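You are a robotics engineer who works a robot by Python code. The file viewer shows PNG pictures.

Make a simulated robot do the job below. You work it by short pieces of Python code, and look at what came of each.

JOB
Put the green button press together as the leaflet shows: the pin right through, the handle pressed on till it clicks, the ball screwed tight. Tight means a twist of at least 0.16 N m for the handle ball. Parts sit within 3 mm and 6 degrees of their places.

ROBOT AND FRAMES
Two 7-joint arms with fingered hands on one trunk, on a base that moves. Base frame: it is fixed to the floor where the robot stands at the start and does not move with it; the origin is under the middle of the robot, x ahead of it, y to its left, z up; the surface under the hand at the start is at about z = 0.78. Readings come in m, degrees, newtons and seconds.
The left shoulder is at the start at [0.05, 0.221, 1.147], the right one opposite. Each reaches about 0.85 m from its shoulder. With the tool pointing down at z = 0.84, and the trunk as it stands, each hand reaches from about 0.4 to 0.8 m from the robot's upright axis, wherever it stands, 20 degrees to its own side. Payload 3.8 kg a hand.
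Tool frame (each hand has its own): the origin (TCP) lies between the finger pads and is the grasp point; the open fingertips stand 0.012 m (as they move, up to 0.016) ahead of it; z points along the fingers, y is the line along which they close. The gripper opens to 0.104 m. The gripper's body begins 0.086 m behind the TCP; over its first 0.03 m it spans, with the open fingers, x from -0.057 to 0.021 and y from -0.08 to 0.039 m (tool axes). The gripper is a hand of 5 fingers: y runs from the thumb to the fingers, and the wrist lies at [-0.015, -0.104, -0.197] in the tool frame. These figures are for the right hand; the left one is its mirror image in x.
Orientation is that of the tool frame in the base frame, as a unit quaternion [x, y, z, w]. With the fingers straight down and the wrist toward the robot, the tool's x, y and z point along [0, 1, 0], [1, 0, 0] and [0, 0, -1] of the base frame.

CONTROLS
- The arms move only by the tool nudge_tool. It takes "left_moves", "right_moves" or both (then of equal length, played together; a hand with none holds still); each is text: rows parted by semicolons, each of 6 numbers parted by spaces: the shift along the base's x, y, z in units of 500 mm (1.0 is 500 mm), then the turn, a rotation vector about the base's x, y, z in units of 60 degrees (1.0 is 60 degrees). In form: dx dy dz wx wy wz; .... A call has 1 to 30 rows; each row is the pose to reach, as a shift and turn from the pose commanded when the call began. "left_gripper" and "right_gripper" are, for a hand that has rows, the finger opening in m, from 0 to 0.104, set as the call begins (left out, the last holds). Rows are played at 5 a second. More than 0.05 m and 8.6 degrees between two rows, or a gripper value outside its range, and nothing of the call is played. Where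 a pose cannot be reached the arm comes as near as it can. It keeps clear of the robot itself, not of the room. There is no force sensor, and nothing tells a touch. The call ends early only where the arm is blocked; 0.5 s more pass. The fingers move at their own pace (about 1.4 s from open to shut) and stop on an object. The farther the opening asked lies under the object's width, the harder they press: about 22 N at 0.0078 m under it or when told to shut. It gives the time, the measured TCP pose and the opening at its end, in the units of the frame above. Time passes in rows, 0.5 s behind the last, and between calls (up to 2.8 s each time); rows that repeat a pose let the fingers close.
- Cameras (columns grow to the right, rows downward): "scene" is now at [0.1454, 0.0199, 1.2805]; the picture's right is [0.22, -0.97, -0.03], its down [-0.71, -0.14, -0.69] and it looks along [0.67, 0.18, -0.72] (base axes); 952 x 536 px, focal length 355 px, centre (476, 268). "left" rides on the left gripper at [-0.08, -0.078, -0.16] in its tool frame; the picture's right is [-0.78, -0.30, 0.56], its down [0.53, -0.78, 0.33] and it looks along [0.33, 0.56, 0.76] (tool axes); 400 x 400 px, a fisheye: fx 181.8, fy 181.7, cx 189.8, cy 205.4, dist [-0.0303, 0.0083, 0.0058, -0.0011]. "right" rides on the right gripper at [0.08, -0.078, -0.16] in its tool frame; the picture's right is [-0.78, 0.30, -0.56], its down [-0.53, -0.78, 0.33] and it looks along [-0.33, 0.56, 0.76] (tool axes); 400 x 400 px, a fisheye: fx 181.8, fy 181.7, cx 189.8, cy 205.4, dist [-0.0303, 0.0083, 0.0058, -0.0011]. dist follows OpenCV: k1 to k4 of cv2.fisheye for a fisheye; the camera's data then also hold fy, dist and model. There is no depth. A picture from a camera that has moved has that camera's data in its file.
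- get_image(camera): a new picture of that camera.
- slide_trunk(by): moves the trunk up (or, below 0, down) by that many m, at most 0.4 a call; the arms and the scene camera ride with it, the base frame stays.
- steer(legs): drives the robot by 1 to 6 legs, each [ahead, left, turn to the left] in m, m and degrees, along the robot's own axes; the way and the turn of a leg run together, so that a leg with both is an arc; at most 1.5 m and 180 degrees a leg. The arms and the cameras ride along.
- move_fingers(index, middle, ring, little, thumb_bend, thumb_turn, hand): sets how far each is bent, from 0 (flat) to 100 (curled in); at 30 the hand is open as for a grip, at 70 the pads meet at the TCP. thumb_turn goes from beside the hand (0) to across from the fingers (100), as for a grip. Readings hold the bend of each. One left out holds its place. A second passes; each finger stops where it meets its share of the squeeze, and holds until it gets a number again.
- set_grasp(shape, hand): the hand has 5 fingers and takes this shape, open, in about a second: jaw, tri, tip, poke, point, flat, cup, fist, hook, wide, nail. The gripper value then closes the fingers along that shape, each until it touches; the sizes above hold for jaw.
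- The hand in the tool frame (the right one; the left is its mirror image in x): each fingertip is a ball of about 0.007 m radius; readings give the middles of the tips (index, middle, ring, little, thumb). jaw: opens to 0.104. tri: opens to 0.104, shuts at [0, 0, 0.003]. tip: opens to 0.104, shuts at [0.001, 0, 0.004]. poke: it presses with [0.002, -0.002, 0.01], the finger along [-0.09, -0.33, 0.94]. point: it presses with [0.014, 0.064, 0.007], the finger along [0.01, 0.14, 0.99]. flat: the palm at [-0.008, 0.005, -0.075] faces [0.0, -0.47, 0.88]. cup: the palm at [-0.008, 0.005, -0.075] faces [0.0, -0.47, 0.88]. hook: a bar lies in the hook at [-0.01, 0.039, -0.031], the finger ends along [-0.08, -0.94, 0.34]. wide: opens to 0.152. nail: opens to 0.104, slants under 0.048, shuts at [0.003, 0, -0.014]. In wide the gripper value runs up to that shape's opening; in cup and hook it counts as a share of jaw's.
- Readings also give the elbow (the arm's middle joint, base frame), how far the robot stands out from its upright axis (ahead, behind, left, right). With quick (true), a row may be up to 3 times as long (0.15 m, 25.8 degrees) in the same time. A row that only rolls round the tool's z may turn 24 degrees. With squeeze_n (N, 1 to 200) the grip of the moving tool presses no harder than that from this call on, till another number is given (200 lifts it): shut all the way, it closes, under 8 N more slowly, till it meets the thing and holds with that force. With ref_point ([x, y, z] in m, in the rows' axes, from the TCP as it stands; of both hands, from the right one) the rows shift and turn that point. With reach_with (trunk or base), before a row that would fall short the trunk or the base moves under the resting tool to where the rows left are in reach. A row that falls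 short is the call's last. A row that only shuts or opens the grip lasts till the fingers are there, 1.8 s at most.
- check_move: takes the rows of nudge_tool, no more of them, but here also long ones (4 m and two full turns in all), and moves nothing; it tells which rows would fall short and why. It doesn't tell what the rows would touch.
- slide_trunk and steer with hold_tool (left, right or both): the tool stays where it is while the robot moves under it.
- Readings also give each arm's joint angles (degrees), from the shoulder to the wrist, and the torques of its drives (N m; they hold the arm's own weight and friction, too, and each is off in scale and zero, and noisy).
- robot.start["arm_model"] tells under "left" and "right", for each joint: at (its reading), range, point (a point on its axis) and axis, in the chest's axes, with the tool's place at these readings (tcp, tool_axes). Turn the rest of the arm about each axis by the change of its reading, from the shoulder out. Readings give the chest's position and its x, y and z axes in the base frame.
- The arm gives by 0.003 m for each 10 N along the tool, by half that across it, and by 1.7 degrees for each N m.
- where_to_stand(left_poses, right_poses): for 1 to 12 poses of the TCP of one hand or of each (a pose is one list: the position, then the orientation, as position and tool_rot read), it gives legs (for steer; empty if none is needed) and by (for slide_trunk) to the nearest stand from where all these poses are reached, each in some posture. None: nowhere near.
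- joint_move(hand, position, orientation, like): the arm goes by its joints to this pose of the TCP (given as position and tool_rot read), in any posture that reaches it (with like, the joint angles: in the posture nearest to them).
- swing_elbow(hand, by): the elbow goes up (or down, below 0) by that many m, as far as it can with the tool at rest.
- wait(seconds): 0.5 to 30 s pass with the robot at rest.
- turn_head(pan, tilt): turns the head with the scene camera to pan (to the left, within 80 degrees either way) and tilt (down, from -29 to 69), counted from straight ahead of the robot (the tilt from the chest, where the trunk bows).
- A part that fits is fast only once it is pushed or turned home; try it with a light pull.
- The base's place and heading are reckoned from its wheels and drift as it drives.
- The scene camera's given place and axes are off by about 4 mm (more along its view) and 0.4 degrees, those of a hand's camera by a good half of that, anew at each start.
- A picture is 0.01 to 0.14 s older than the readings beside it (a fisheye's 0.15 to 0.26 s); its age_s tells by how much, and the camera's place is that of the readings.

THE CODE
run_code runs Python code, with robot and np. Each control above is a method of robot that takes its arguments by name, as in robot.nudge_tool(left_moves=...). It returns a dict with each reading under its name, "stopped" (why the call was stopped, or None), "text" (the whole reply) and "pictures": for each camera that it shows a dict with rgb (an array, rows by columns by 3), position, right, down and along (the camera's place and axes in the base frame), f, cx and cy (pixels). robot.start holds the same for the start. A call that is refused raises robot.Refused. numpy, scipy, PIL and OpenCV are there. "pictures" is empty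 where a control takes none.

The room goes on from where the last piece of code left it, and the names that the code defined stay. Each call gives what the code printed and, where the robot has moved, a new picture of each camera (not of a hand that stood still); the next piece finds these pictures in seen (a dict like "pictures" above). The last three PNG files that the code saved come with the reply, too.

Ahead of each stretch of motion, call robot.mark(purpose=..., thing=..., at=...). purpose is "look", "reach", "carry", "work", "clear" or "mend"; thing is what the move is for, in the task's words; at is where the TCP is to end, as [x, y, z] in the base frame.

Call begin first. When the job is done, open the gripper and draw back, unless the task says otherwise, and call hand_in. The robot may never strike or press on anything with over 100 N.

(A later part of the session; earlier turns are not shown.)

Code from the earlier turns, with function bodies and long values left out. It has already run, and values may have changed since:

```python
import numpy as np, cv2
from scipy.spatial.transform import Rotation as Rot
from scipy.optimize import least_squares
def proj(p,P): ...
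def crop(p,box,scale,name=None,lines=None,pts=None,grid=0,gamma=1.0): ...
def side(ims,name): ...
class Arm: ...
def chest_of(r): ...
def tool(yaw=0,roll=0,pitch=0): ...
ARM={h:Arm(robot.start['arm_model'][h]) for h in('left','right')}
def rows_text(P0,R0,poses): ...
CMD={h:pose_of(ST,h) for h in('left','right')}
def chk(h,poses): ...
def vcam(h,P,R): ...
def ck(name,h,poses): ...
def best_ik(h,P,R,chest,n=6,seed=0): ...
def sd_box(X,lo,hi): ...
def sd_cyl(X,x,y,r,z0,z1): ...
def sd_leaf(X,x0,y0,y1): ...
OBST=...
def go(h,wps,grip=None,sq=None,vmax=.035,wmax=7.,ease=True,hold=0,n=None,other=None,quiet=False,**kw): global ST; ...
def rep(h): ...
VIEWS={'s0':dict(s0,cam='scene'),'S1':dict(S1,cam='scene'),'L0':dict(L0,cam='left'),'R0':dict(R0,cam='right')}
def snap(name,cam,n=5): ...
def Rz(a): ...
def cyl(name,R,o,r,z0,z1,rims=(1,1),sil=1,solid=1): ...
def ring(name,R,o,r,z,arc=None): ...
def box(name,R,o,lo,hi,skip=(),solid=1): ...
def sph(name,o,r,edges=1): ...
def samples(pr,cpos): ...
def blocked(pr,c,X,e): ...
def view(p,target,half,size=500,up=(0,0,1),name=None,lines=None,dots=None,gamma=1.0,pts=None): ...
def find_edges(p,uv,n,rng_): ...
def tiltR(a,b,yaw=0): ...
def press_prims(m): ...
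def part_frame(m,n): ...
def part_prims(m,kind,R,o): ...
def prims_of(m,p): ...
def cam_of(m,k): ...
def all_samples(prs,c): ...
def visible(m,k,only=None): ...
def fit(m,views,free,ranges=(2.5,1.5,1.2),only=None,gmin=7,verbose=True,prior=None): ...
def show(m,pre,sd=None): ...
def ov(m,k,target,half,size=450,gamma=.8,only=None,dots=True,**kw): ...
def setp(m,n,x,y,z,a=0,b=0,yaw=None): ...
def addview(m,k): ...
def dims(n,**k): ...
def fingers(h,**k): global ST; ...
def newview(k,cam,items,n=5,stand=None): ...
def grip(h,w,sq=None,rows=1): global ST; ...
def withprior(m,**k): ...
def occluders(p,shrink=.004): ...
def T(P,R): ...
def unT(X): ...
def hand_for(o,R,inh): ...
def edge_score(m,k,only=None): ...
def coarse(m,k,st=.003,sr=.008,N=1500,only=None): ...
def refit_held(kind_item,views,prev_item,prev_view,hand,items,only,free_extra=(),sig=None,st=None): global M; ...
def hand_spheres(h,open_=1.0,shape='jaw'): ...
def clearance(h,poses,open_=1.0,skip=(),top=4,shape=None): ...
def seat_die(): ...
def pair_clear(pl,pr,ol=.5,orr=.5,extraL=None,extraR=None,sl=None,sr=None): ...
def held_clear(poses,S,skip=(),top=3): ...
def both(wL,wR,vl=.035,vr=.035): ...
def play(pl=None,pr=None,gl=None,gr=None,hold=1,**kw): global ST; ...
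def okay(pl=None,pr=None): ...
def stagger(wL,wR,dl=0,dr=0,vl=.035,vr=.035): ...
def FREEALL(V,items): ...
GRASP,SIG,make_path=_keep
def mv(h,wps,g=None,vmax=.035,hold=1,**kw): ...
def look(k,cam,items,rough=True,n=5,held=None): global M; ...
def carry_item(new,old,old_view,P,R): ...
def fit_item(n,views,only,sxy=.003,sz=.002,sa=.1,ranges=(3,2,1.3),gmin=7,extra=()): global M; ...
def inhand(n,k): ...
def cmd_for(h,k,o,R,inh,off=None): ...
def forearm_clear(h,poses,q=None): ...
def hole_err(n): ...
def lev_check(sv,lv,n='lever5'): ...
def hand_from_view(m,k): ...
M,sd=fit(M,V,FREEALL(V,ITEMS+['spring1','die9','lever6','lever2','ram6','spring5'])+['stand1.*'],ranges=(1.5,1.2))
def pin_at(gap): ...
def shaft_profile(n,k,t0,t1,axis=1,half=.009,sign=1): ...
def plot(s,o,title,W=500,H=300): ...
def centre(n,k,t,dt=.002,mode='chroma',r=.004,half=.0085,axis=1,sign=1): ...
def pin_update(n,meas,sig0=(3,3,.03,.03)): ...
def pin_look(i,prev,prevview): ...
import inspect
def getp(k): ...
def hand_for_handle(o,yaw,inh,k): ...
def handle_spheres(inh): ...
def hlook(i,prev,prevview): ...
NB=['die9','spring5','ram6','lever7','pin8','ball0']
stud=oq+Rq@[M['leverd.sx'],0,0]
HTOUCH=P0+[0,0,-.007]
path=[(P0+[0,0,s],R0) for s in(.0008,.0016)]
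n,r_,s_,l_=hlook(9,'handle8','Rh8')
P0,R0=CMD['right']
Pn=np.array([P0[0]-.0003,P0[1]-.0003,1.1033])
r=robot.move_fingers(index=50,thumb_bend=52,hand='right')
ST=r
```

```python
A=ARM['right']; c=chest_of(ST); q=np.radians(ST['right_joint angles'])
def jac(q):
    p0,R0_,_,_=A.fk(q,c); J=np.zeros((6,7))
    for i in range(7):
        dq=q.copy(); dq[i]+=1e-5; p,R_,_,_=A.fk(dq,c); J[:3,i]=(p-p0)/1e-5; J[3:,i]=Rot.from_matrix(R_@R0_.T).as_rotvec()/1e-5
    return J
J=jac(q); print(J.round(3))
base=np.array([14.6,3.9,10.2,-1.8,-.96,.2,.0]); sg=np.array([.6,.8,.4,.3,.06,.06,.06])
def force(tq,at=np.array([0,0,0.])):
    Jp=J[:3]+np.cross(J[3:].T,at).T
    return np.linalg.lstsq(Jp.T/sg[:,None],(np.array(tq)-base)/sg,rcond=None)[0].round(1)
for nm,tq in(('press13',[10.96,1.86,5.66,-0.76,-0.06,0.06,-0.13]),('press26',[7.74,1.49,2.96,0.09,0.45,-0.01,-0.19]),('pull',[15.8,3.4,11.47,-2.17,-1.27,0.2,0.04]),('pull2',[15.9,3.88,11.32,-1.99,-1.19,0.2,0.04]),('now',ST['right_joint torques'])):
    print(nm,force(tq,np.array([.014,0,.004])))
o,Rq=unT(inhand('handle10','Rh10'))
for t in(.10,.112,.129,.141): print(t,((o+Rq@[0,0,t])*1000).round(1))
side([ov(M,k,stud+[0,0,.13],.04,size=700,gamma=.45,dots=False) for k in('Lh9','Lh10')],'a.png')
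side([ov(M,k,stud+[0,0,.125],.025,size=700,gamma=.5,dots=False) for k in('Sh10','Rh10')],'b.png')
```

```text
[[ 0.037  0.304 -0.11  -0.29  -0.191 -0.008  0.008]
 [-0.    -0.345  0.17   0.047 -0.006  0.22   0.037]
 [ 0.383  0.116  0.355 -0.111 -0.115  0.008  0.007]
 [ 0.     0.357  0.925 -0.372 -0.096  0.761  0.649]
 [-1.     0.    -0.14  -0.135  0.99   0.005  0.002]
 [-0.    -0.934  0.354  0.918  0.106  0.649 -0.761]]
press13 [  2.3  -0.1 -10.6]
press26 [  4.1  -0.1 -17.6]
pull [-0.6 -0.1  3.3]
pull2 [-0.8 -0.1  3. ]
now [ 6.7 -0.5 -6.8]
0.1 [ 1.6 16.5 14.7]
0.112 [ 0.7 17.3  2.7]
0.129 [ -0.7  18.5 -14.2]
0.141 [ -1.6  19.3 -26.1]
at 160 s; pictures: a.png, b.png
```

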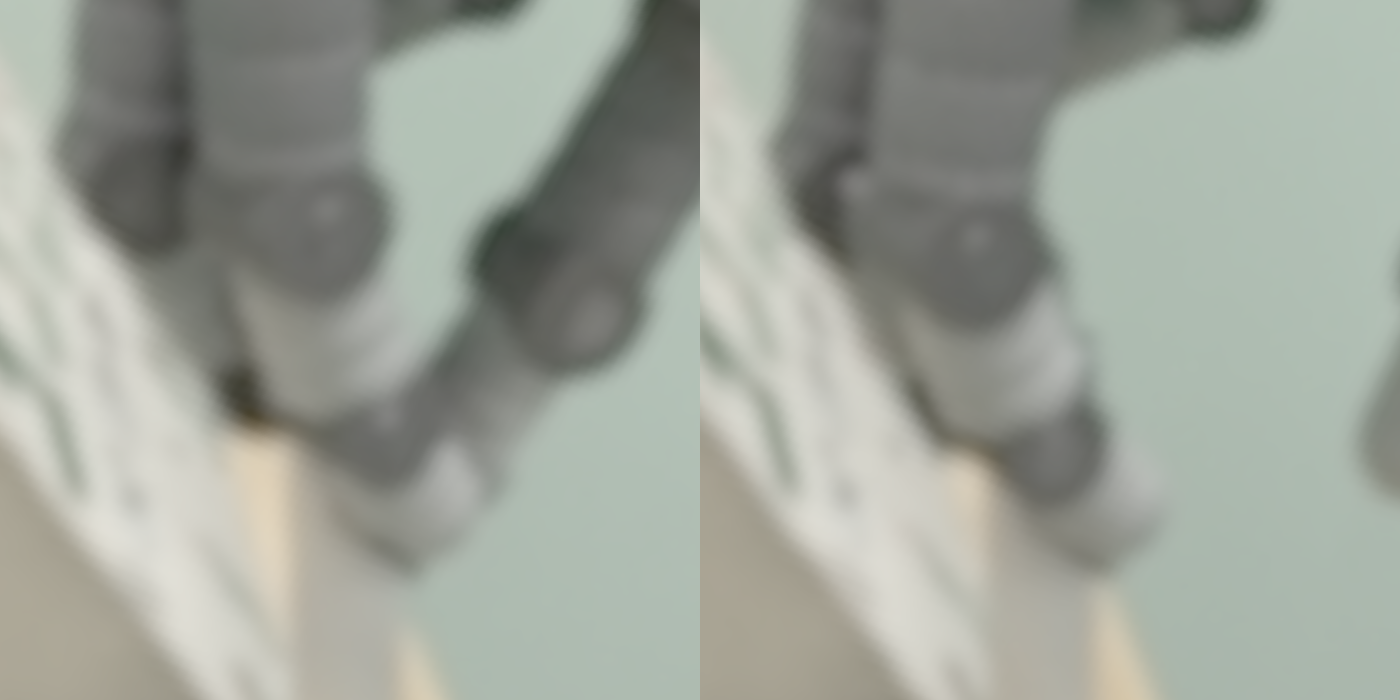

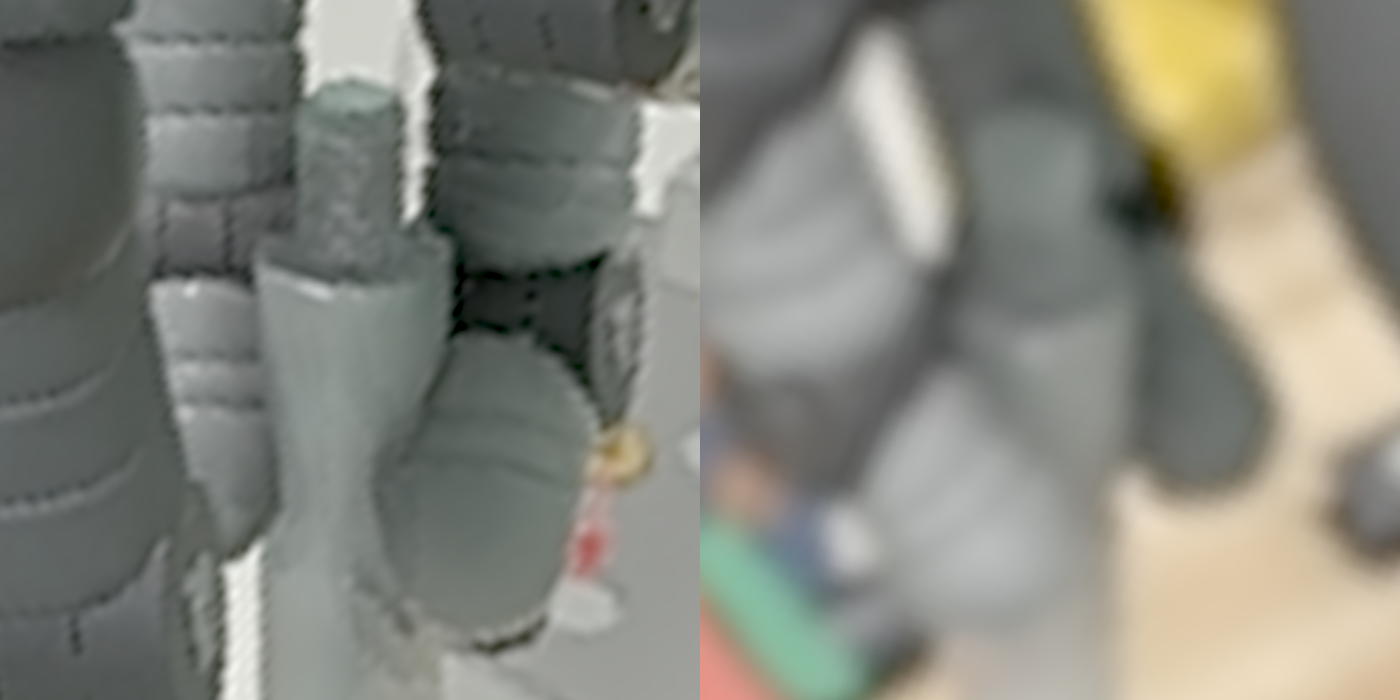

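```python
P0,R0=CMD['right']; yb=-np.array([R0[0,1],R0[1,1],0]); yb/=np.linalg.norm(yb)
robot.mark(purpose='mend',thing='handle (free the fingers from its rod)',at=list(map(float,P0+yb*.016+[0,0,.002])))
path=[(P0+yb*s+[0,0,z],R0) for s,z in((.003,0),(.005,0),(.007,.0003),(.009,.0006),(.011,.001),(.013,.0014),(.015,.0018),(.016,.002))]
r=play(pr=path,gr=0.0,hold=2)
print(r['right_bend'],r['right_fingertips'],r['right_joint torques'],force(r['right_joint torques'],np.array([.02,0,.004])))
def hfree(i,prev):
    n='handle%d'%i; setp(M,n,*[M[prev+'.'+c] for c in'xyzab']); ks=['Rh%d'%i,'Sh%d'%i,'Lh%d'%i]
    look(ks[0],'right',NB,n=6); look(ks[1],'scene',NB,rough=False,n=8); look(ks[2],'left',NB,n=8)
    for k in ks: VIEWS[k]['items'].append(n)
    fit_item(n,ks,('socket','rod'),sxy=.003,sz=.003,sa=.05,gmin=2.5,ranges=(3,2.5,1.8,1.2)); return n,ks
n,ks=hfree(11,'handle7')
o,Rq=unT(inhand(n,ks[0]))
for t in(.112,.129,.141): print(t,((o+Rq@[0,0,t])*1000).round(1))
side([ov(M,k,stud+[0,0,.07],.09,size=480) for k in ks],'a.png')
side([ov(M,k,stud+[0,0,.125],.035,size=480,gamma=.5) for k in ks],'b.png')
```

```text
right t 163.2 pos [0.4196 0.2324 1.1067] err mm [-0.3  0.9  1.4] rot err [ 0.1  -0.15 -0.09] w 0.0 q [119.3, 8.1, -81.5, 103.2, 72.4, -99.7, 85.9] chest z 1.1502
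[71.0, 72.0, 100.0, 100.0, 75.0, 100.0] [[0.0107, -0.001, 0.0025], [-0.0101, 0.0018, 0.0032], [-0.0248, -0.0052, -0.0645], [-0.0375, -0.0058, -0.0711], [0.0009, 0.0022, -0.0001]] [13.06, 2.64, 8.54, -1.74, -0.74, 0.21, -0.06] [ 1.6  0.3 -4. ]
coarse Rh11 4.285 -> 4.41 [-0.4 -1.9 -0.4 -0.3  1.5 -0.8]
median px: {'Rh11': (654, 0.32)}
Rh11 hand [0.4201 0.2313 1.106 ] minus cmd [ 0.2 -0.2  0.7] [ 0.08 -0.06 -0.08]
median px: {'Sh11': (744, 0.19)}
coarse Lh11 4.115 -> 4.22 [-0.3  1.3  1.5 -1.3  0.5 -1.2]
median px: {'Lh11': (549, 0.32)}
Lh11 hand [0.5792 0.3725 1.0517] minus cmd [ 0.  -0.7  1.7] [-0.08  0.03  0.06]
median px: {'Rh11': (66, 0.29), 'Sh11': (67, 0.28), 'Lh11': (91, 0.29)}
handle11 x=448.9(0.2) y=236.2(0.2) z=990.4(0.3) a=-0.7(0.2) b=0.0(0.2)
0.112 [ 4.1 29.   4.9]
0.129 [  3.   30.  -12.1]
0.141 [  2.3  30.6 -24. ]
at 163 s; pictures: scene, right, a.png, b.png
```

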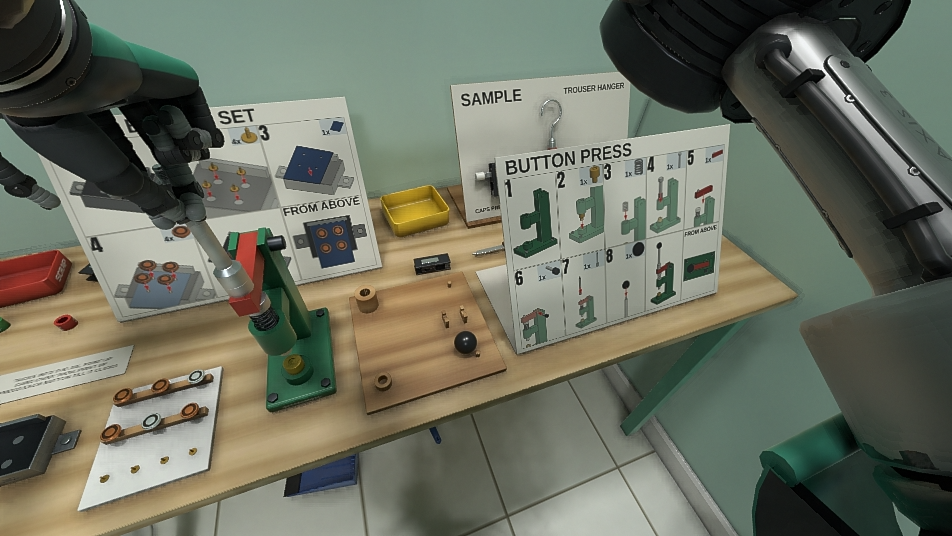

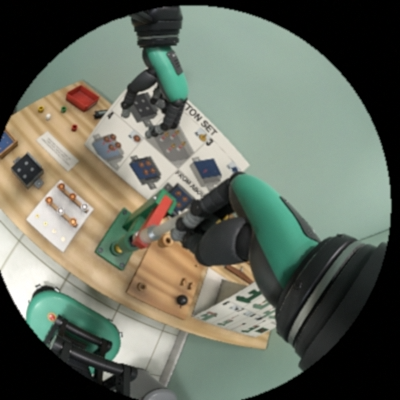

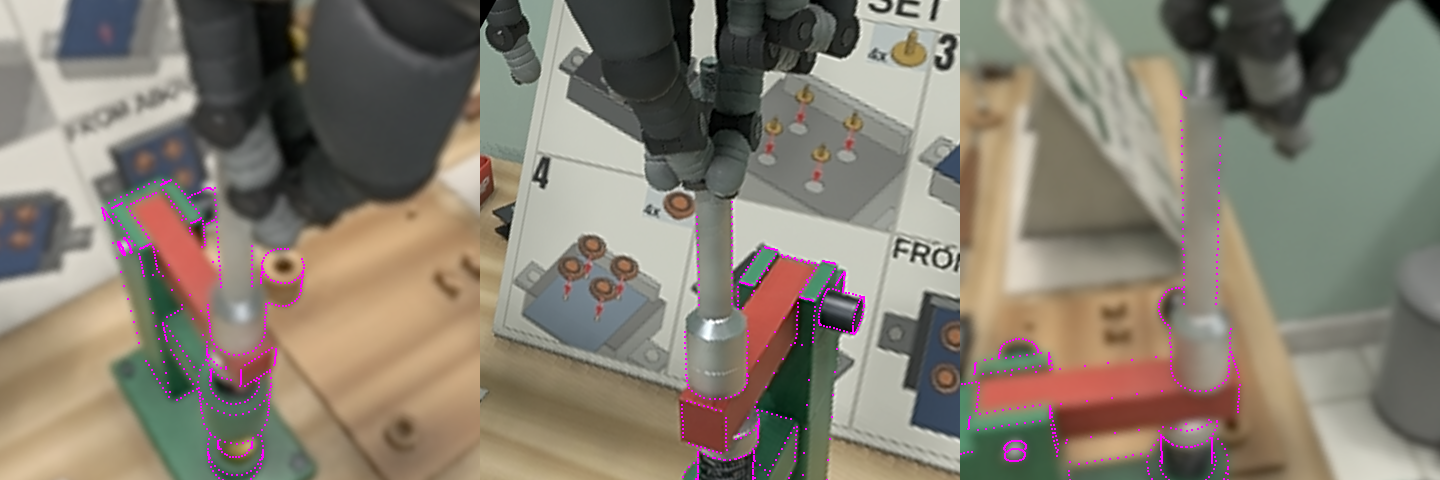

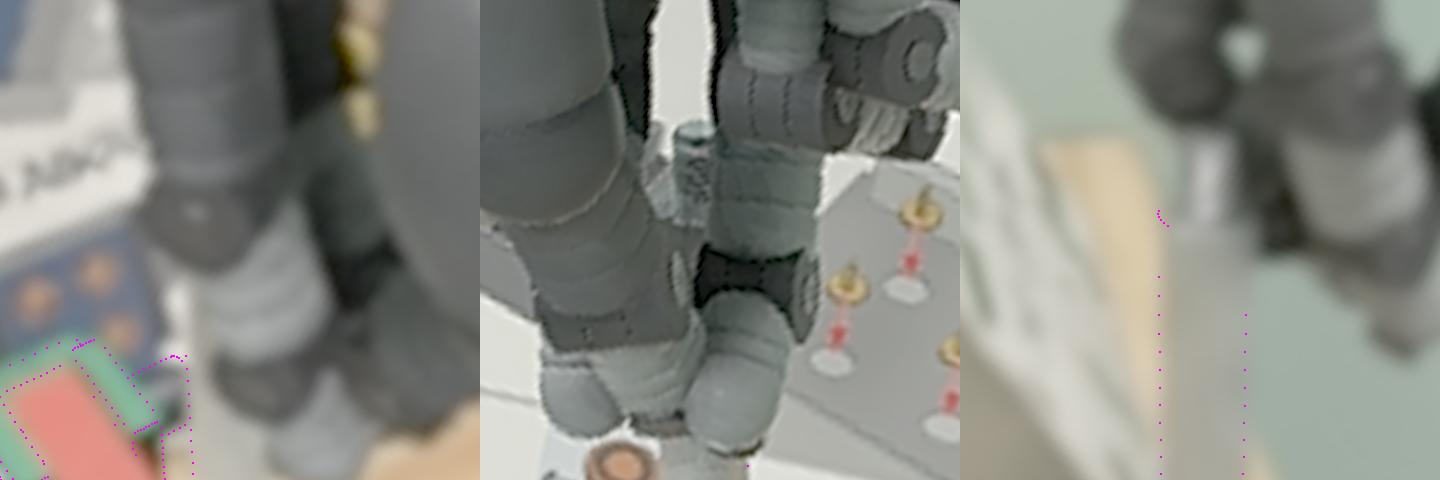

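```python
B0=np.array([M['ball0.x'],M['ball0.y'],M['ball0.z']])
side([ov(M,k,B0,.04,size=360,gamma=.45,dots=False) for k in('Sh11','Rh1','Rh0','Rh11')],'a.png')
ks=[k for k in VIEWS if VIEWS[k]['cam']=='scene'][:1]+[k for k in VIEWS if VIEWS[k]['cam']=='right'][:60:6]
print(ks, list(VIEWS))
side([ov(M,k,B0,.04,size=360,gamma=.45,dots=False) for k in ks[:4]],'b.png')
```

```text
['s0', 'R0', 'R6', 'R12', 'R18', 'R24', 'R30', 'Rp6', 'Rh3b', 'Rh9'] ['s0', 'S1', 'L0', 'R0', 'R1', 'R2', 'S2', 'R3', 'S3', 'R4', 'R5', 'R6', 'R7', 'R8', 'R9', 'R10', 'L1', 'R11', 'L2', 'R12', 'L3', 'R13', 'L4', 'R14', 'L5', 'R15', 'R16', 'L6', 'L7', 'S4', 'R17', 'S5', 'R18', 'L8', 'L9', 'L10', 'L11', 'R19', 'L12', 'S6', 'R20', 'R21', 'S7', 'R22', 'S8', 'L13', 'R23', 'S9', 'R24', 'S10', 'L14', 'S11', 'R25', 'L15', 'S12', 'L16', 'S13', 'L17', 'S14', 'L18', 'S15', 'L19', 'S16', 'L20', 'S17', 'L21', 'L22', 'S18', 'R26', 'L23', 'S19', 'L24', 'S20', 'R27', 'L25', 'S21', 'L26', 'S22', 'S23', 'L27', 'S25', 'L29', 'S26', 'L30', 'S27', 'S28', 'L31', 'R28', 'R29', 'R30', 'R31', 'S29', 'R32', 'S30', 'L32', 'Rp3', 'Sp3', 'Lp3', 'Rp4', 'Sp4', 'Lp4', 'Rp5', 'Sp5', 'Lp5', 'Rp6', 'Sp6', 'Lp6', 'Rp7', 'Sp7', 'Lp7', 'Rh0', 'Sh0', 'Lh0', 'Rh1', 'Rh2', 'Sh2', 'Rh3', 'Sh3', 'Rh3b', 'Rh4', 'Sh4', 'Lh4', 'Rh5', 'Sh5', 'Lh5', 'Rh6', 'Sh6', 'Lh6', 'Rh7', 'Sh7', 'Lh7', 'Rh8', 'Sh8', 'Lh8', 'Rh9', 'Sh9', 'Lh9', 'Rh10', 'Sh10', 'Lh10', 'Rh11', 'Sh11', 'Lh11']
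at 163 s; pictures: a.png, b.png
```

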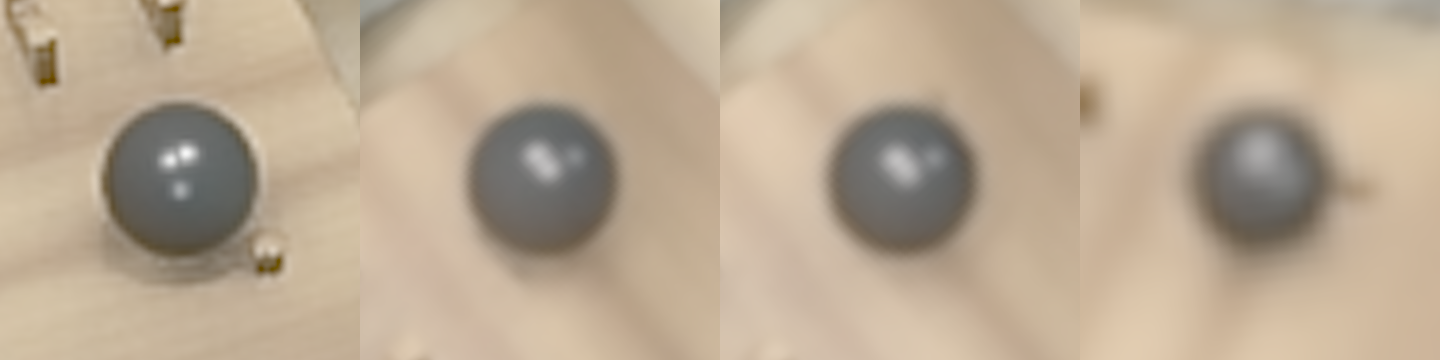

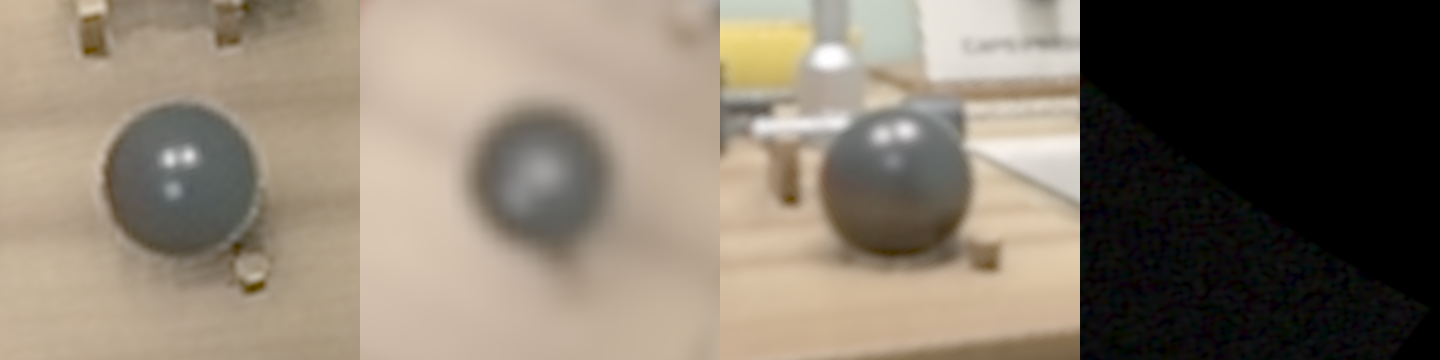

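```python
Rq,oq=part_frame(M,'handle11'); top=oq+Rq@[0,0,M['handled.L']]; print('shoulder',top)
OBST['handle']=(lambda W,a=oq.copy(),b=(oq+Rq@[0,0,.142]).copy(): np.linalg.norm(W-(a+np.clip((W-a)@(b-a)/((b-a)@(b-a)),0,1)[:,None]*(b-a)),axis=1)-.0065)
cb=np.array([0,.0009,.003])
for yaw in(-30,-15,0,15):
    for roll in(0,-5,-10):
        R_=tool(yaw,roll,0); print(yaw,roll,clearance('right',[(B0-R_@cb+[0,0,z],R_) for z in(0,.02,.04,.06)],open_=.052/.104,skip=('ball',),shape='tri',top=3))
print(np.degrees(A.lim).round())
Bf=top+[0,0,.015]
for pitch in(0,15,-15):
  for roll in(0,):
    out=[]
    for yaw in range(-60,181,20):
        R_=tool(yaw,roll,pitch); q_,e,mg=best_ik('right',Bf-R_@cb,R_,chest_of(ST),n=3); out.append((yaw,int(mg.min()) if e<.002 else 'X'))
    print(pitch,roll,out, 'wrist off',(tool(0,0,pitch)@[-.015,-.104,-.197]).round(3))
```

```text
shoulder [0.4489 0.2378 1.1196]
-30 0 [('pin', 0, 0), ('tray', 9, 0), ('leaf', 13, 0)]
-30 -5 [('pin', -1, 0), ('tray', 8, 0), ('table', 15, 0)]
-30 -10 [('pin', -2, 0), ('tray', 8, 0), ('table', 15, 0)]
-15 0 [('pin', -2, 0), ('tray', 9, 0), ('leaf', 15, 0)]
-15 -5 [('pin', -3, 0), ('tray', 8, 0), ('table', 15, 0)]
-15 -10 [('pin', -3, 0), ('tray', 8, 0), ('table', 15, 0)]
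0 0 [('pin', -1, 0), ('tray', 9, 0), ('leaf', 15, 0)]
0 -5 [('pin', -2, 0), ('tray', 8, 0), ('table', 15, 0)]
0 -10 [('pin', -2, 0), ('tray', 8, 0), ('table', 15, 0)]
15 0 [('pin', -2, 0), ('tray', 9, 0), ('table', 16, 0)]
15 -5 [('pin', -1, 0), ('tray', 8, 0), ('table', 15, 0)]
15 -10 [('pin', -1, 0), ('tray', 8, 0), ('table', 15, 0)]
[[ -66.  170.]
 [ -23.  147.]
 [-147.  147.]
 [   2.  144.]
 [-164.  164.]
 [-115.  115.]
 [-172.  172.]]
0 0 [(-60, 5), (-40, 13), (-20, 21), (0, 28), (20, 34), (40, 40), (60, 42), (80, 40), (100, 33), (120, 23), (140, 11), (160, 0), (180, 'X')] wrist off [-0.104 -0.015  0.197]
15 0 [(-60, 10), (-40, 16), (-20, 21), (0, 25), (20, 29), (40, 31), (60, 31), (80, 29), (100, 26), (120, 21), (140, 14), (160, 6), (180, 0)] wrist off [-0.049 -0.015  0.217]
-15 0 [(-60, 'X'), (-40, 8), (-20, 19), (0, 27), (20, 33), (40, 31), (60, 36), (80, 46), (100, 38), (120, 26), (140, 9), (160, 'X'), (180, 'X')] wrist off [-0.151 -0.015  0.163]
at 163 s; pictures: none, as the robot has not moved
```

```python
def on_plane(k,uv,z):
    q_=cam_of(M,k); f=lambda x:(proj(q_,np.array([[x[0],x[1],z]]))[0]-uv); return least_squares(f,B0[:2]).x
a=crop(getp('Sh11'),(430,295,490,365),12,grid=10,gamma=.6)
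side([a],'a.png')
g=np.array([[x,y,z] for x in np.arange(.40,.501,.02) for y in np.arange(-.04,.041,.02) for z in(.7905,)])
side([ov(M,k,[.46,0,.795],.055,size=480,gamma=.6,pts=g,dots=False) for k in('Sh11','Rh1','R6')],'b.png')
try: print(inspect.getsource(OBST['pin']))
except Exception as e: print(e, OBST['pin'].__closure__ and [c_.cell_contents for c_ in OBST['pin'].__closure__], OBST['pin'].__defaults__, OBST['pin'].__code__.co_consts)
print({k:v for k,v in M.items() if k.startswith('pin0')})
```

```text
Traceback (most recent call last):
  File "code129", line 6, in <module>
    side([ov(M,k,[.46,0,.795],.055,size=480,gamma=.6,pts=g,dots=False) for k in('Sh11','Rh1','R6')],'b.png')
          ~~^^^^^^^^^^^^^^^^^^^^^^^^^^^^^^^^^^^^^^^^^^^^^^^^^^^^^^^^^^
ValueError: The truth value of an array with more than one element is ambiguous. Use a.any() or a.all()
at 163 s; pictures: a.png
```

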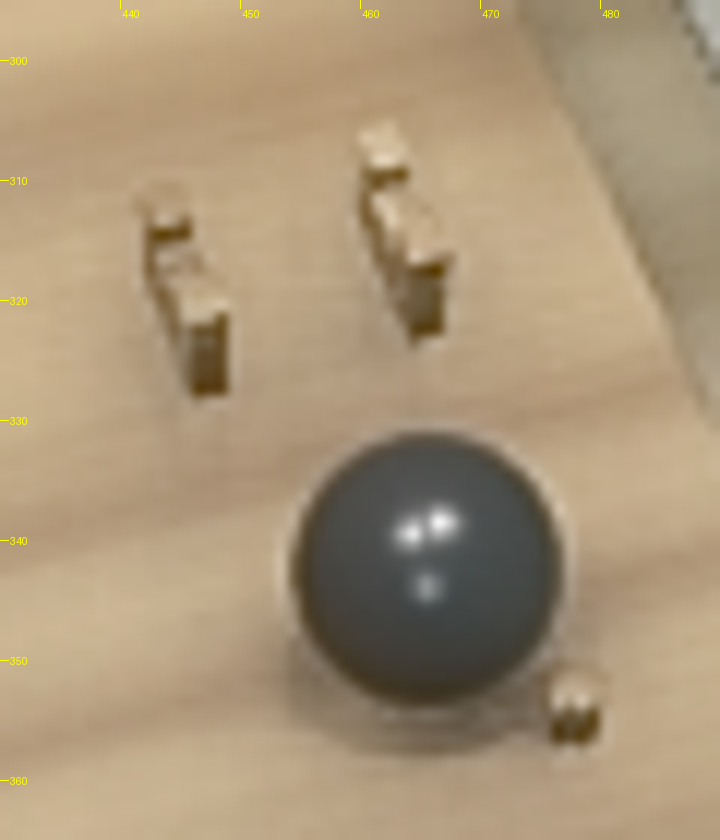

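```python
for nm,uv,z in(('cradle L foot',(447.3,327.8),.7905),('cradle R foot',(465.5,323),.7905),('peg foot front',(478,357),.7905),('L top front z=.805',(447,321),.805),('L top front z=.81',(447,321),.81),('R top front .805',(465.3,316.8),.805),('peg top .796',(478,352.3),.796)):
    print(nm,on_plane('Sh11',np.array(uv),z).round(4))
print({k:v for k,v in M.items() if k.startswith('pin0')})
def boxd(lo,hi):
    lo=np.array(lo);hi=np.array(hi); return lambda W: np.linalg.norm(np.maximum(np.maximum(lo-W,W-hi),0),axis=1)
```

```text
cradle L foot [0.4685 0.01  ]
cradle R foot [ 0.4682 -0.0216]
peg foot front [ 0.4018 -0.0194]
L top front z=.805 [0.4717 0.0094]
L top front z=.81 [0.4682 0.0104]
R top front .805 [ 0.4704 -0.0216]
peg top .796 [ 0.4066 -0.0209]
{'pin0.x': np.float64(0.4799571881335668), 'pin0.y': np.float64(-0.024729825114231108), 'pin0.z': np.float64(0.8083809747549022), 'pin0.a': np.float64(0.0018905553836604636), 'pin0.b': np.float64(1.5431866682013915e-05), 'pin0.yaw': np.float64(0.003195575845484869)}
at 163 s; pictures: none, as the robot has not moved
```

```python
c1,c2=boxd([.468,.007,.79],[.492,.013,.811]),boxd([.468,-.0246,.79],[.492,-.0186,.811])
OBST['pin']=lambda W:np.minimum(c1(W),c2(W)); OBST['peg']=boxd([.402,-.0235,.79],[.409,-.017,.797])
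P0,R0=CMD['right']
RB=tool(-3,-4,0); PB=B0-RB@cb; Ppre=PB+[0,0,.066]
path=make_path(P0,R0,[(P0+[-.014,-.004,.006],R0,.010),(np.array([.402,.15,1.075]),tool(2,-4,1)),(np.array([.418,.025,.94]),RB),(Ppre,RB,.028)])
print(len(path),clearance('right',path,open_=.0,shape='tri'),forearm_clear('right',path))
print([clearance('right',[p],open_=.0,shape='tri',top=1) for p in path[:5]])
print(clearance('right',make_path(Ppre,RB,[(PB,RB)],.015),open_=.047/.104,shape='tri',top=6))
if okay(pr=path):
    robot.mark(purpose='reach',thing='ball',at=list(map(float,PB)))
    r=play(pr=path,hold=2)
    setp(M,'ball1',*B0,0,0)
    NC=['die9','spring5','ram6','lever7','pin8','handle11']
    look('Rb0','right',NC+['ball0'],n=6); look('Sb0','scene',NC+['ball0'],rough=False,n=8); look('Lb0','left',NC,n=8)
    side([ov(M,k,B0,.05,size=480,gamma=.6) for k in('Rb0','Sb0')],'a.png')
    side([ov(M,k,stud+[0,0,.07],.09,size=600) for k in('Sb0','Lb0')],'b.png')
```

```text
14 [('handle', -7, 0), ('leaf', 25, 13), ('ball', 40, 13), ('pin', 63, 13)] (np.float64(0.123), 'handle', 0, array([ 120.,    8.,  -81.,  104.,   73., -100.,   86.]))
[[('handle', -7, 0)], [('handle', -1, 0)], [('handle', 4, 0)], [('handle', 37, 0)], [('handle', 66, 0)]]
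[('pin', 2, 6), ('ball', 6, 5), ('tray', 8, 6), ('peg', 10, 6), ('table', 15, 6), ('leaf', 21, 2)]
every row is in reach
right t 166.7 pos [ 0.4231 -0.0043  0.875 ] err mm [0.2 1.6 0.5] rot err [ 0.35 -0.03  0.  ] w 0.0 q [99.5, 55.0, -105.7, 135.8, 42.1, -81.3, 90.1] chest z 1.149
coarse Rb0 4.059 -> 4.1 [ 0.8  1.5  1.1  1.1  0.  -0.7]
median px: {'Rb0': (276, 0.22)}
Rb0 hand [ 0.4223 -0.0046  0.8756] minus cmd [-0.5  1.3  1.1] [ 0.2  -0.03 -0.26]
median px: {'Sb0': (835, 0.24)}
coarse Lb0 4.16 -> 4.47 [ 0.4 -1.2  3.8 -2.1  0.3 -0.5]
median px: {'Lb0': (671, 0.31)}
Lb0 hand [0.5794 0.3725 1.0517] minus cmd [ 0.2 -0.7  1.7] [-0.06  0.06  0.08]
at 167 s; pictures: scene, right, a.png, b.png
```

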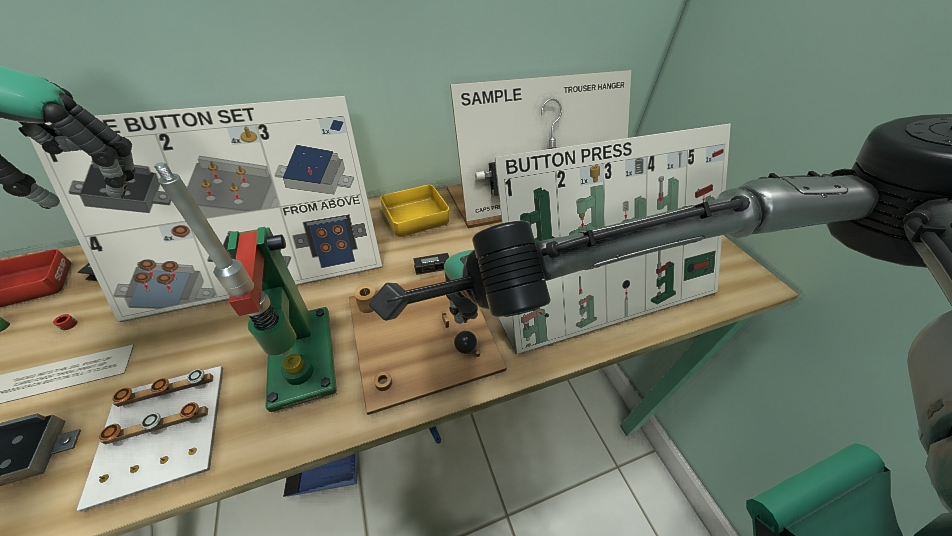

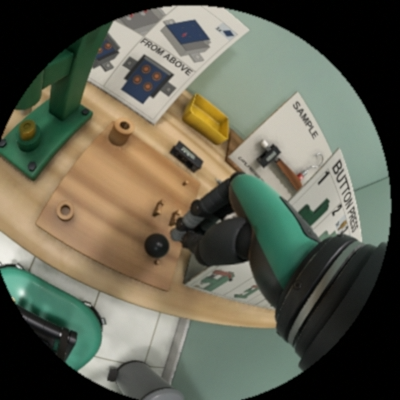

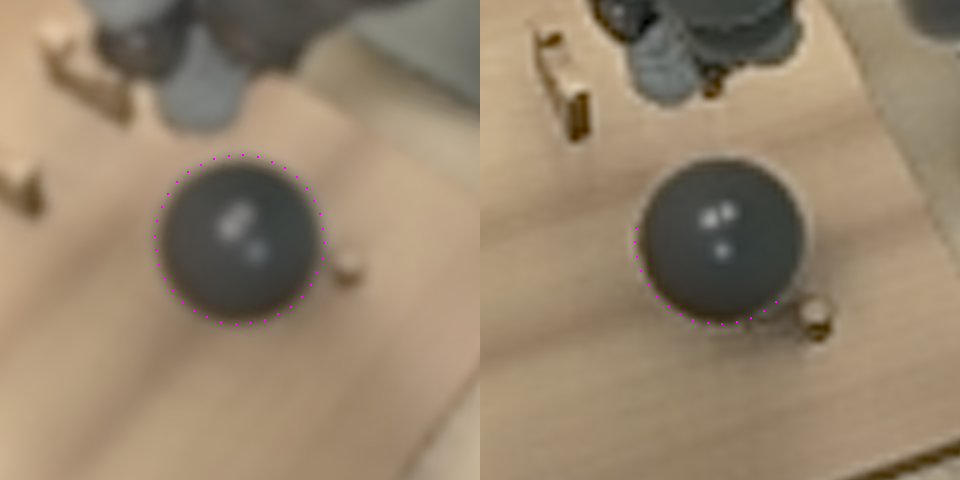

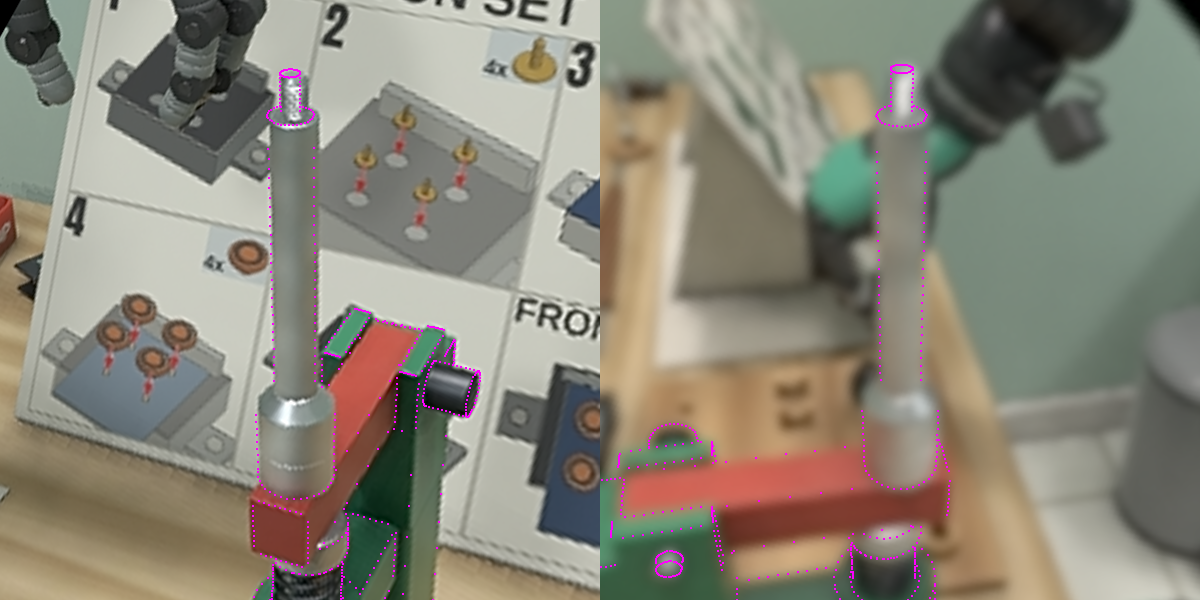

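```python
for k in('Rb0','Sb0'): VIEWS[k]['items']=[i if i!='ball0' else 'ball1' for i in VIEWS[k]['items']]
fit_item('ball1',['Rb0','Sb0'],('ball',),sxy=.002,sz=.001,sa=1e-4,gmin=5)
setp(M,'handle12',*[M['handle11.'+c] for c in'xyzab'])
for k in('Sb0','Lb0'): VIEWS[k]['items']=[i if i!='handle11' else 'handle12' for i in VIEWS[k]['items']]
NC=['die9','spring5','ram6','lever7','pin8','handle12']
M['handled.r']=.0121; M['handled.rt']=.003; M['handle12.z']=.9896
fit_item('handle12',['Sb0','Lb0'],('socket','rod','thread'),sxy=.002,sz=.0005,sa=.02,gmin=2.5,extra=('handled.L','handled.ht','handled.rt','handled.rs'))
Rq,oq=part_frame(M,'handle12'); top=oq+Rq@[0,0,M['handled.L']]; tip=oq+Rq@[0,0,M['handled.L']+M['handled.ht']]; print(top,tip)
side([ov(M,k,top,.02,size=360,dots=dd) for k in('Sb0','Lb0') for dd in(True,False)],'a.png')
```

```text
median px: {'Rb0': (36, 0.16), 'Sb0': (16, 0.26)}
ball1 x=423.6(0.4) y=-5.9(0.4) z=805.6(0.8) a=0.0(0.0) b=0.0(0.0)
median px: {'Sb0': (175, 0.15), 'Lb0': (167, 0.28)}
handle12 x=448.8(0.3) y=236.1(0.2) z=989.7(0.3) a=-0.3(0.1) b=0.0(0.1)
handled r=12.1 h=27.9 rs=6.9(0.1) L=129.6(0.3) rt=2.9(0.1) ht=12.5(0.2)
[0.4489 0.2369 1.1193] [0.4489 0.2369 1.1318]
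at 167 s; pictures: a.png
```

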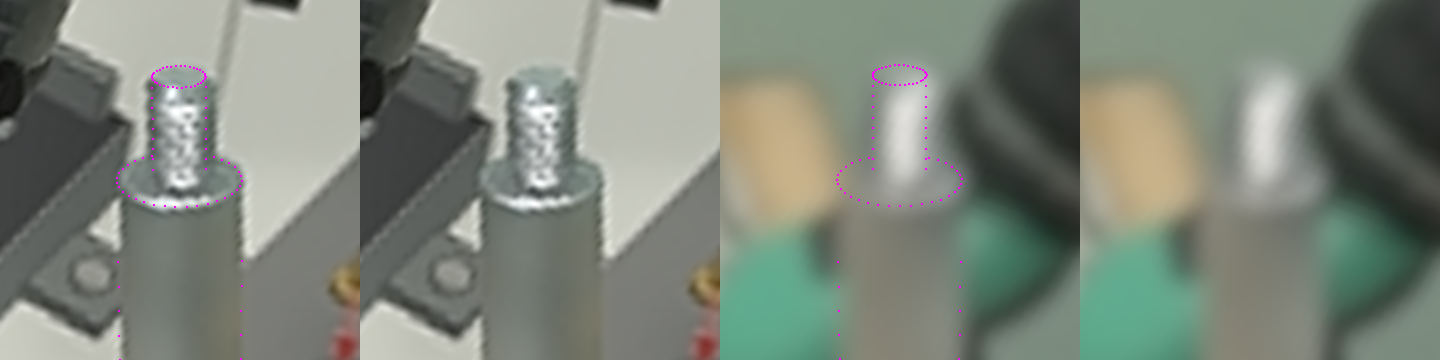

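```python
B1=np.array([M['ball1.x'],M['ball1.y'],M['ball1.z']])
Pv,Rv=hand_from_view(M,'Rb0'); off=Pv-CMD['right'][0]; off=np.array([-.0002,.0012,.0008])
cb=np.array([0,.0009,.003]); PB=B1-Rv@cb-off
P0,R0=CMD['right']
path=make_path(P0,R0,[(PB+[0,0,.040],RB,.009),(PB,RB,.012)])
r=play(pr=path,gr=.046,hold=2)
print(r['right_fingertips'])
Ph,Rh=look('Rb1','right',NC+['ball1'],n=6)
print('ball in tool frame mm',(Rh.T@(B1-Ph)*1000).round(1))
side([ov(M,'Rb1',B1,.06,size=600,gamma=.55)],'a.png')
```

```text
right t 169.0 pos [ 0.4235 -0.005   0.8104] err mm [0.6 1.9 2.6] rot err [ 0.35 -0.03  0.  ] w 0.0467 q [91.9, 52.4, -111.3, 130.7, 30.8, -76.7, 94.4] chest z 1.1506
[[0.0084, 0.0298, 0.004], [-0.0092, 0.0301, 0.0041], [-0.0255, -0.0069, -0.0547], [-0.0368, -0.0083, -0.0618], [0.0001, -0.031, 0.0029]]
coarse Rb1 3.949 -> 4.256 [ 2.4  1.5  1.  -0.1  0.8 -0.1]
median px: {'Rb1': (137, 0.15)}
Rb1 hand [ 0.4225 -0.0057  0.8091] minus cmd [-0.3  1.2  1.3] [ 0.22 -0.03 -0.26]
ball in tool frame mm [0.1 1.  3.5]
at 169 s; pictures: scene, right, a.png
```

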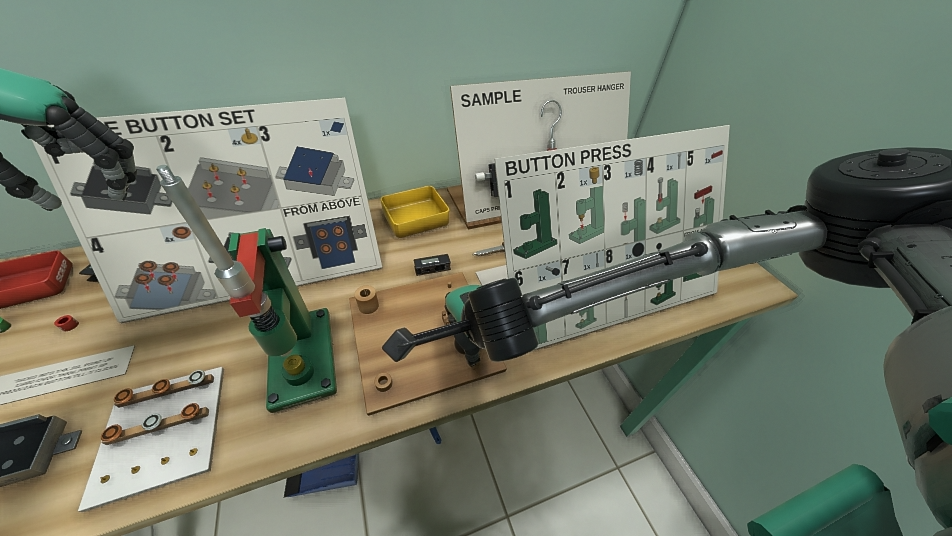

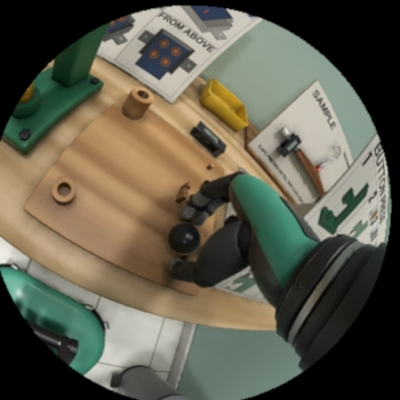

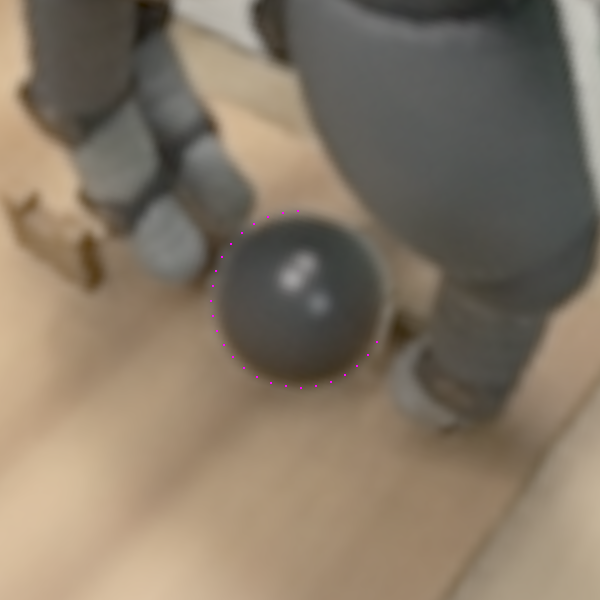

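```python
r=grip('right',0.0,sq=7.5,rows=2)
Ph,Rh=look('Rb2','right',NC,n=6,held='ball2')
setp(M,'ball2',*B1,0,0); VIEWS['Rb2']['items'].append('ball2')
side([ov(M,'Rb1',B1,.04,size=600,gamma=.55),ov(M,'Rb2',B1,.04,size=600,gamma=.55)],'a.png')
```

```text
right t 170.5 pos [ 0.4237 -0.005   0.8101] err mm [0.8 1.9 2.3] rot err [ 0.35 -0.03  0.  ] w 0.0298 q [91.9, 52.3, -111.3, 130.6, 30.8, -76.7, 94.4] chest z 1.1506
  bend [60.0, 60.0, 97.0, 99.0, 58.0, 100.0] tips [[0.0091, 0.0218, 0.0036], [-0.0088, 0.0204, 0.0043], [-0.0252, -0.0071, -0.0586], [-0.0366, -0.0077, -0.065], [-0.0003, -0.0238, 0.0032]] tq [11.12, 1.45, 8.3, 3.04, -0.61, -0.02, -0.05] None
coarse Rb2 3.991 -> 4.406 [ 1.9  2.  -0.7 -0.2  1.4 -0.2]
median px: {'Rb2': (111, 0.13)}
Rb2 hand [ 0.4226 -0.0055  0.8086] minus cmd [-0.3  1.4  0.8] [ 0.24 -0.04 -0.3 ]
at 171 s; pictures: scene, right, a.png
```

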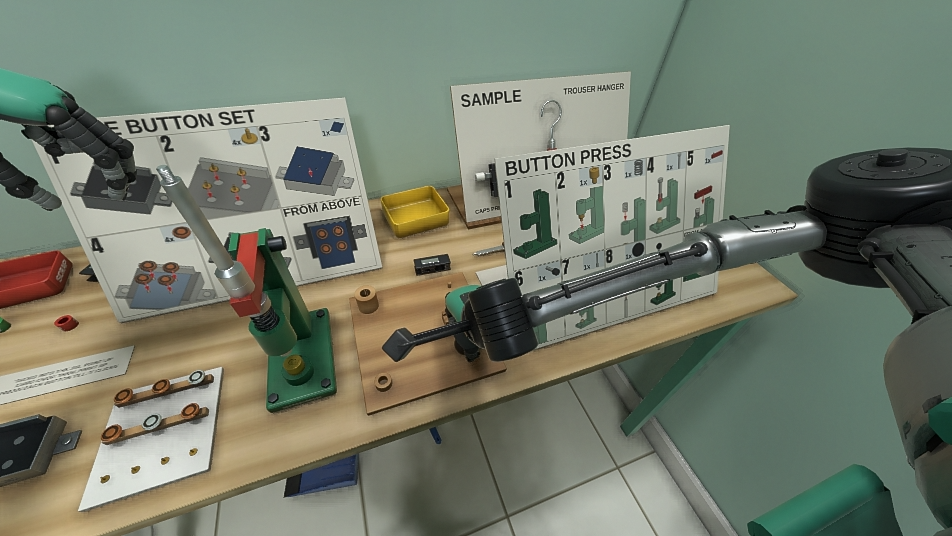

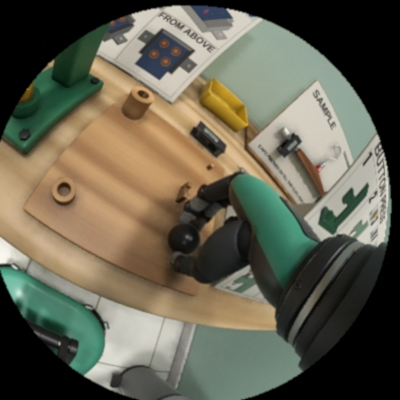

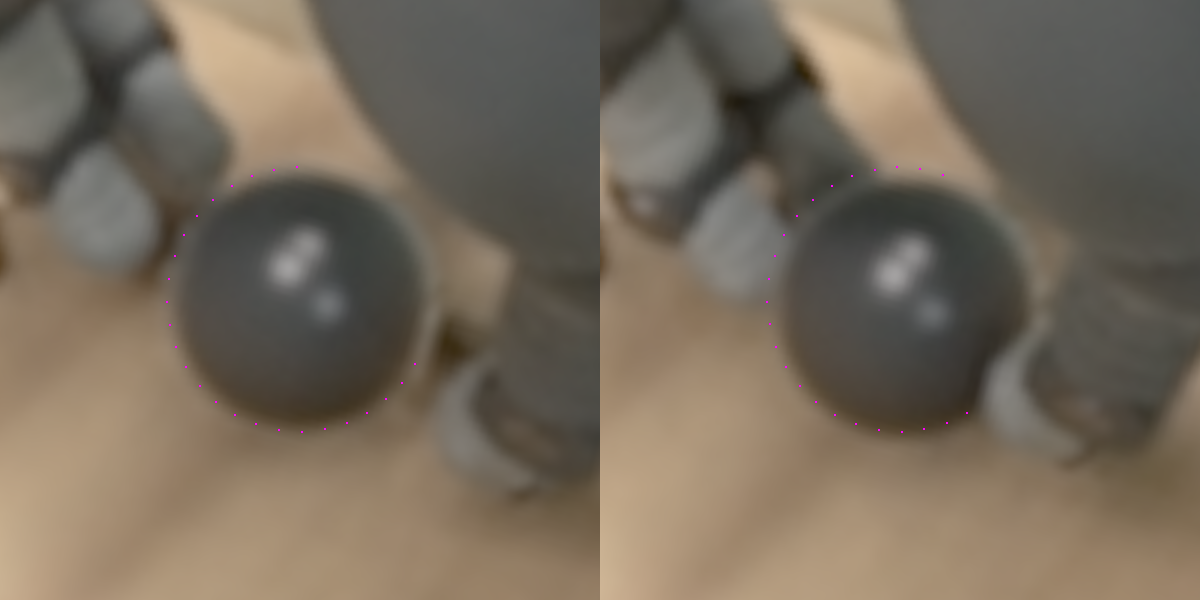

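```python
M['balld.r']=.017
fit_item('ball2',['Rb2'],('ball',),sxy=.0015,sz=.0005,sa=1e-4,gmin=4)
INHb=inhand('ball2','Rb2'); bc=INHb[:3,3]; print('ball in hand',(bc*1000).round(1))
Rq,oq=part_frame(M,'handle12'); OBST['handle']=(lambda W,a=oq.copy(),b=(oq+Rq@[0,0,.138]).copy(): np.linalg.norm(W-(a+np.clip((W-a)@(b-a)/((b-a)@(b-a)),0,1)[:,None]*(b-a)),axis=1)-.006)
TIP=np.array([.4486,.2366,1.1315])
P0,R0=CMD['right']
def bp(c_,dyaw):
    R_=Rz(np.radians(dyaw))@RB; return np.asarray(c_)-R_@bc,R_
YA=123
wps=[(P0+[0,.002,.022],R0,.010),(*bp([.424,.02,.90],4),.03),bp([.432,.09,1.05],45),bp([.445,.185,1.155],100),(*bp(TIP+[0,0,.025],YA),.02)]
path=make_path(P0,R0,wps,wmax=7.6); print(len(path))
print(clearance('right',path,open_=.3,shape='tri',skip=('ball',)),held_clear(path,np.array([[*bc,.0175]]),skip=('ball','tray','table')),forearm_clear('right',path))
stroke=[bp(TIP+[0,0,.010],y) for y in np.arange(YA,-36,-7.9)]
print('hands',pair_clear([CMD['left']]*len(path),path,ol=.4,orr=.3),pair_clear([CMD['left']]*len(stroke),stroke,ol=.4,orr=.5))
okay(pr=path)
ck('stroke','right',path[3::3]+[path[-1]]+stroke[::2]+[stroke[-1]])
q_=np.radians(ST['right_joint angles'])
for i,p in enumerate(path+stroke):
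    q_,e=A.ik(np.array(p[0]),p[1],chest_of(ST),q_)
    if i%4==0 or i==len(path)-1 or i==len(path)+len(stroke)-1: print(i,np.degrees(q_).round(),np.round(e,4))
```

```text
median px: {'Rb2': (24, 0.3)}
ball2 x=422.0(0.4) y=-4.8(0.4) z=805.5(0.5) a=0.0(0.0) b=0.0(0.0)
ball in hand [ 0.9 -0.6  3.1]
23
[('pin', 7, 0), ('peg', 7, 0), ('tray', 10, 0), ('handle', 15, 19)] [('peg', 2, 0), ('handle', 5, 22), ('pin', 30, 0)] (np.float64(0.101), 'leaf', 0, array([  92.,   52., -111.,  131.,   31.,  -77.,   94.]))
hands (113, 22) (84, 20)
every row is in reach
stroke : every row is in reach
0 [  92.   52. -111.  131.   31.  -77.   94.] 0.0
4 [ 100.   52. -104.  135.   45.  -81.   88.] 0.0
8 [111.  52. -92. 132.  69. -72.  57.] 0.0
12 [113.  44. -81. 117.  93. -68.  20.] 0.0
16 [112.  30. -72.  96. 111. -76. -15.] 0.0
20 [110.  12. -69.  72. 119. -88. -46.] 0.0
22 [110.   7. -68.  66. 121. -91. -53.] 0.0
24 [109.  11. -70.  73. 118. -85. -44.] 0.0
28 [114.  18. -76.  89. 106. -71.  -7.] 0.0
32 [123.  18. -83.  96.  92. -72.  33.] 0.0
36 [131.  11. -89.  95.  87. -83.  67.] 0.0
40 [135.  -0. -94.  84.  91. -98.  93.] 0.0
43 [ 136.   -9.  -96.   71.   96. -110.  109.] 0.0
at 171 s; pictures: scene
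```

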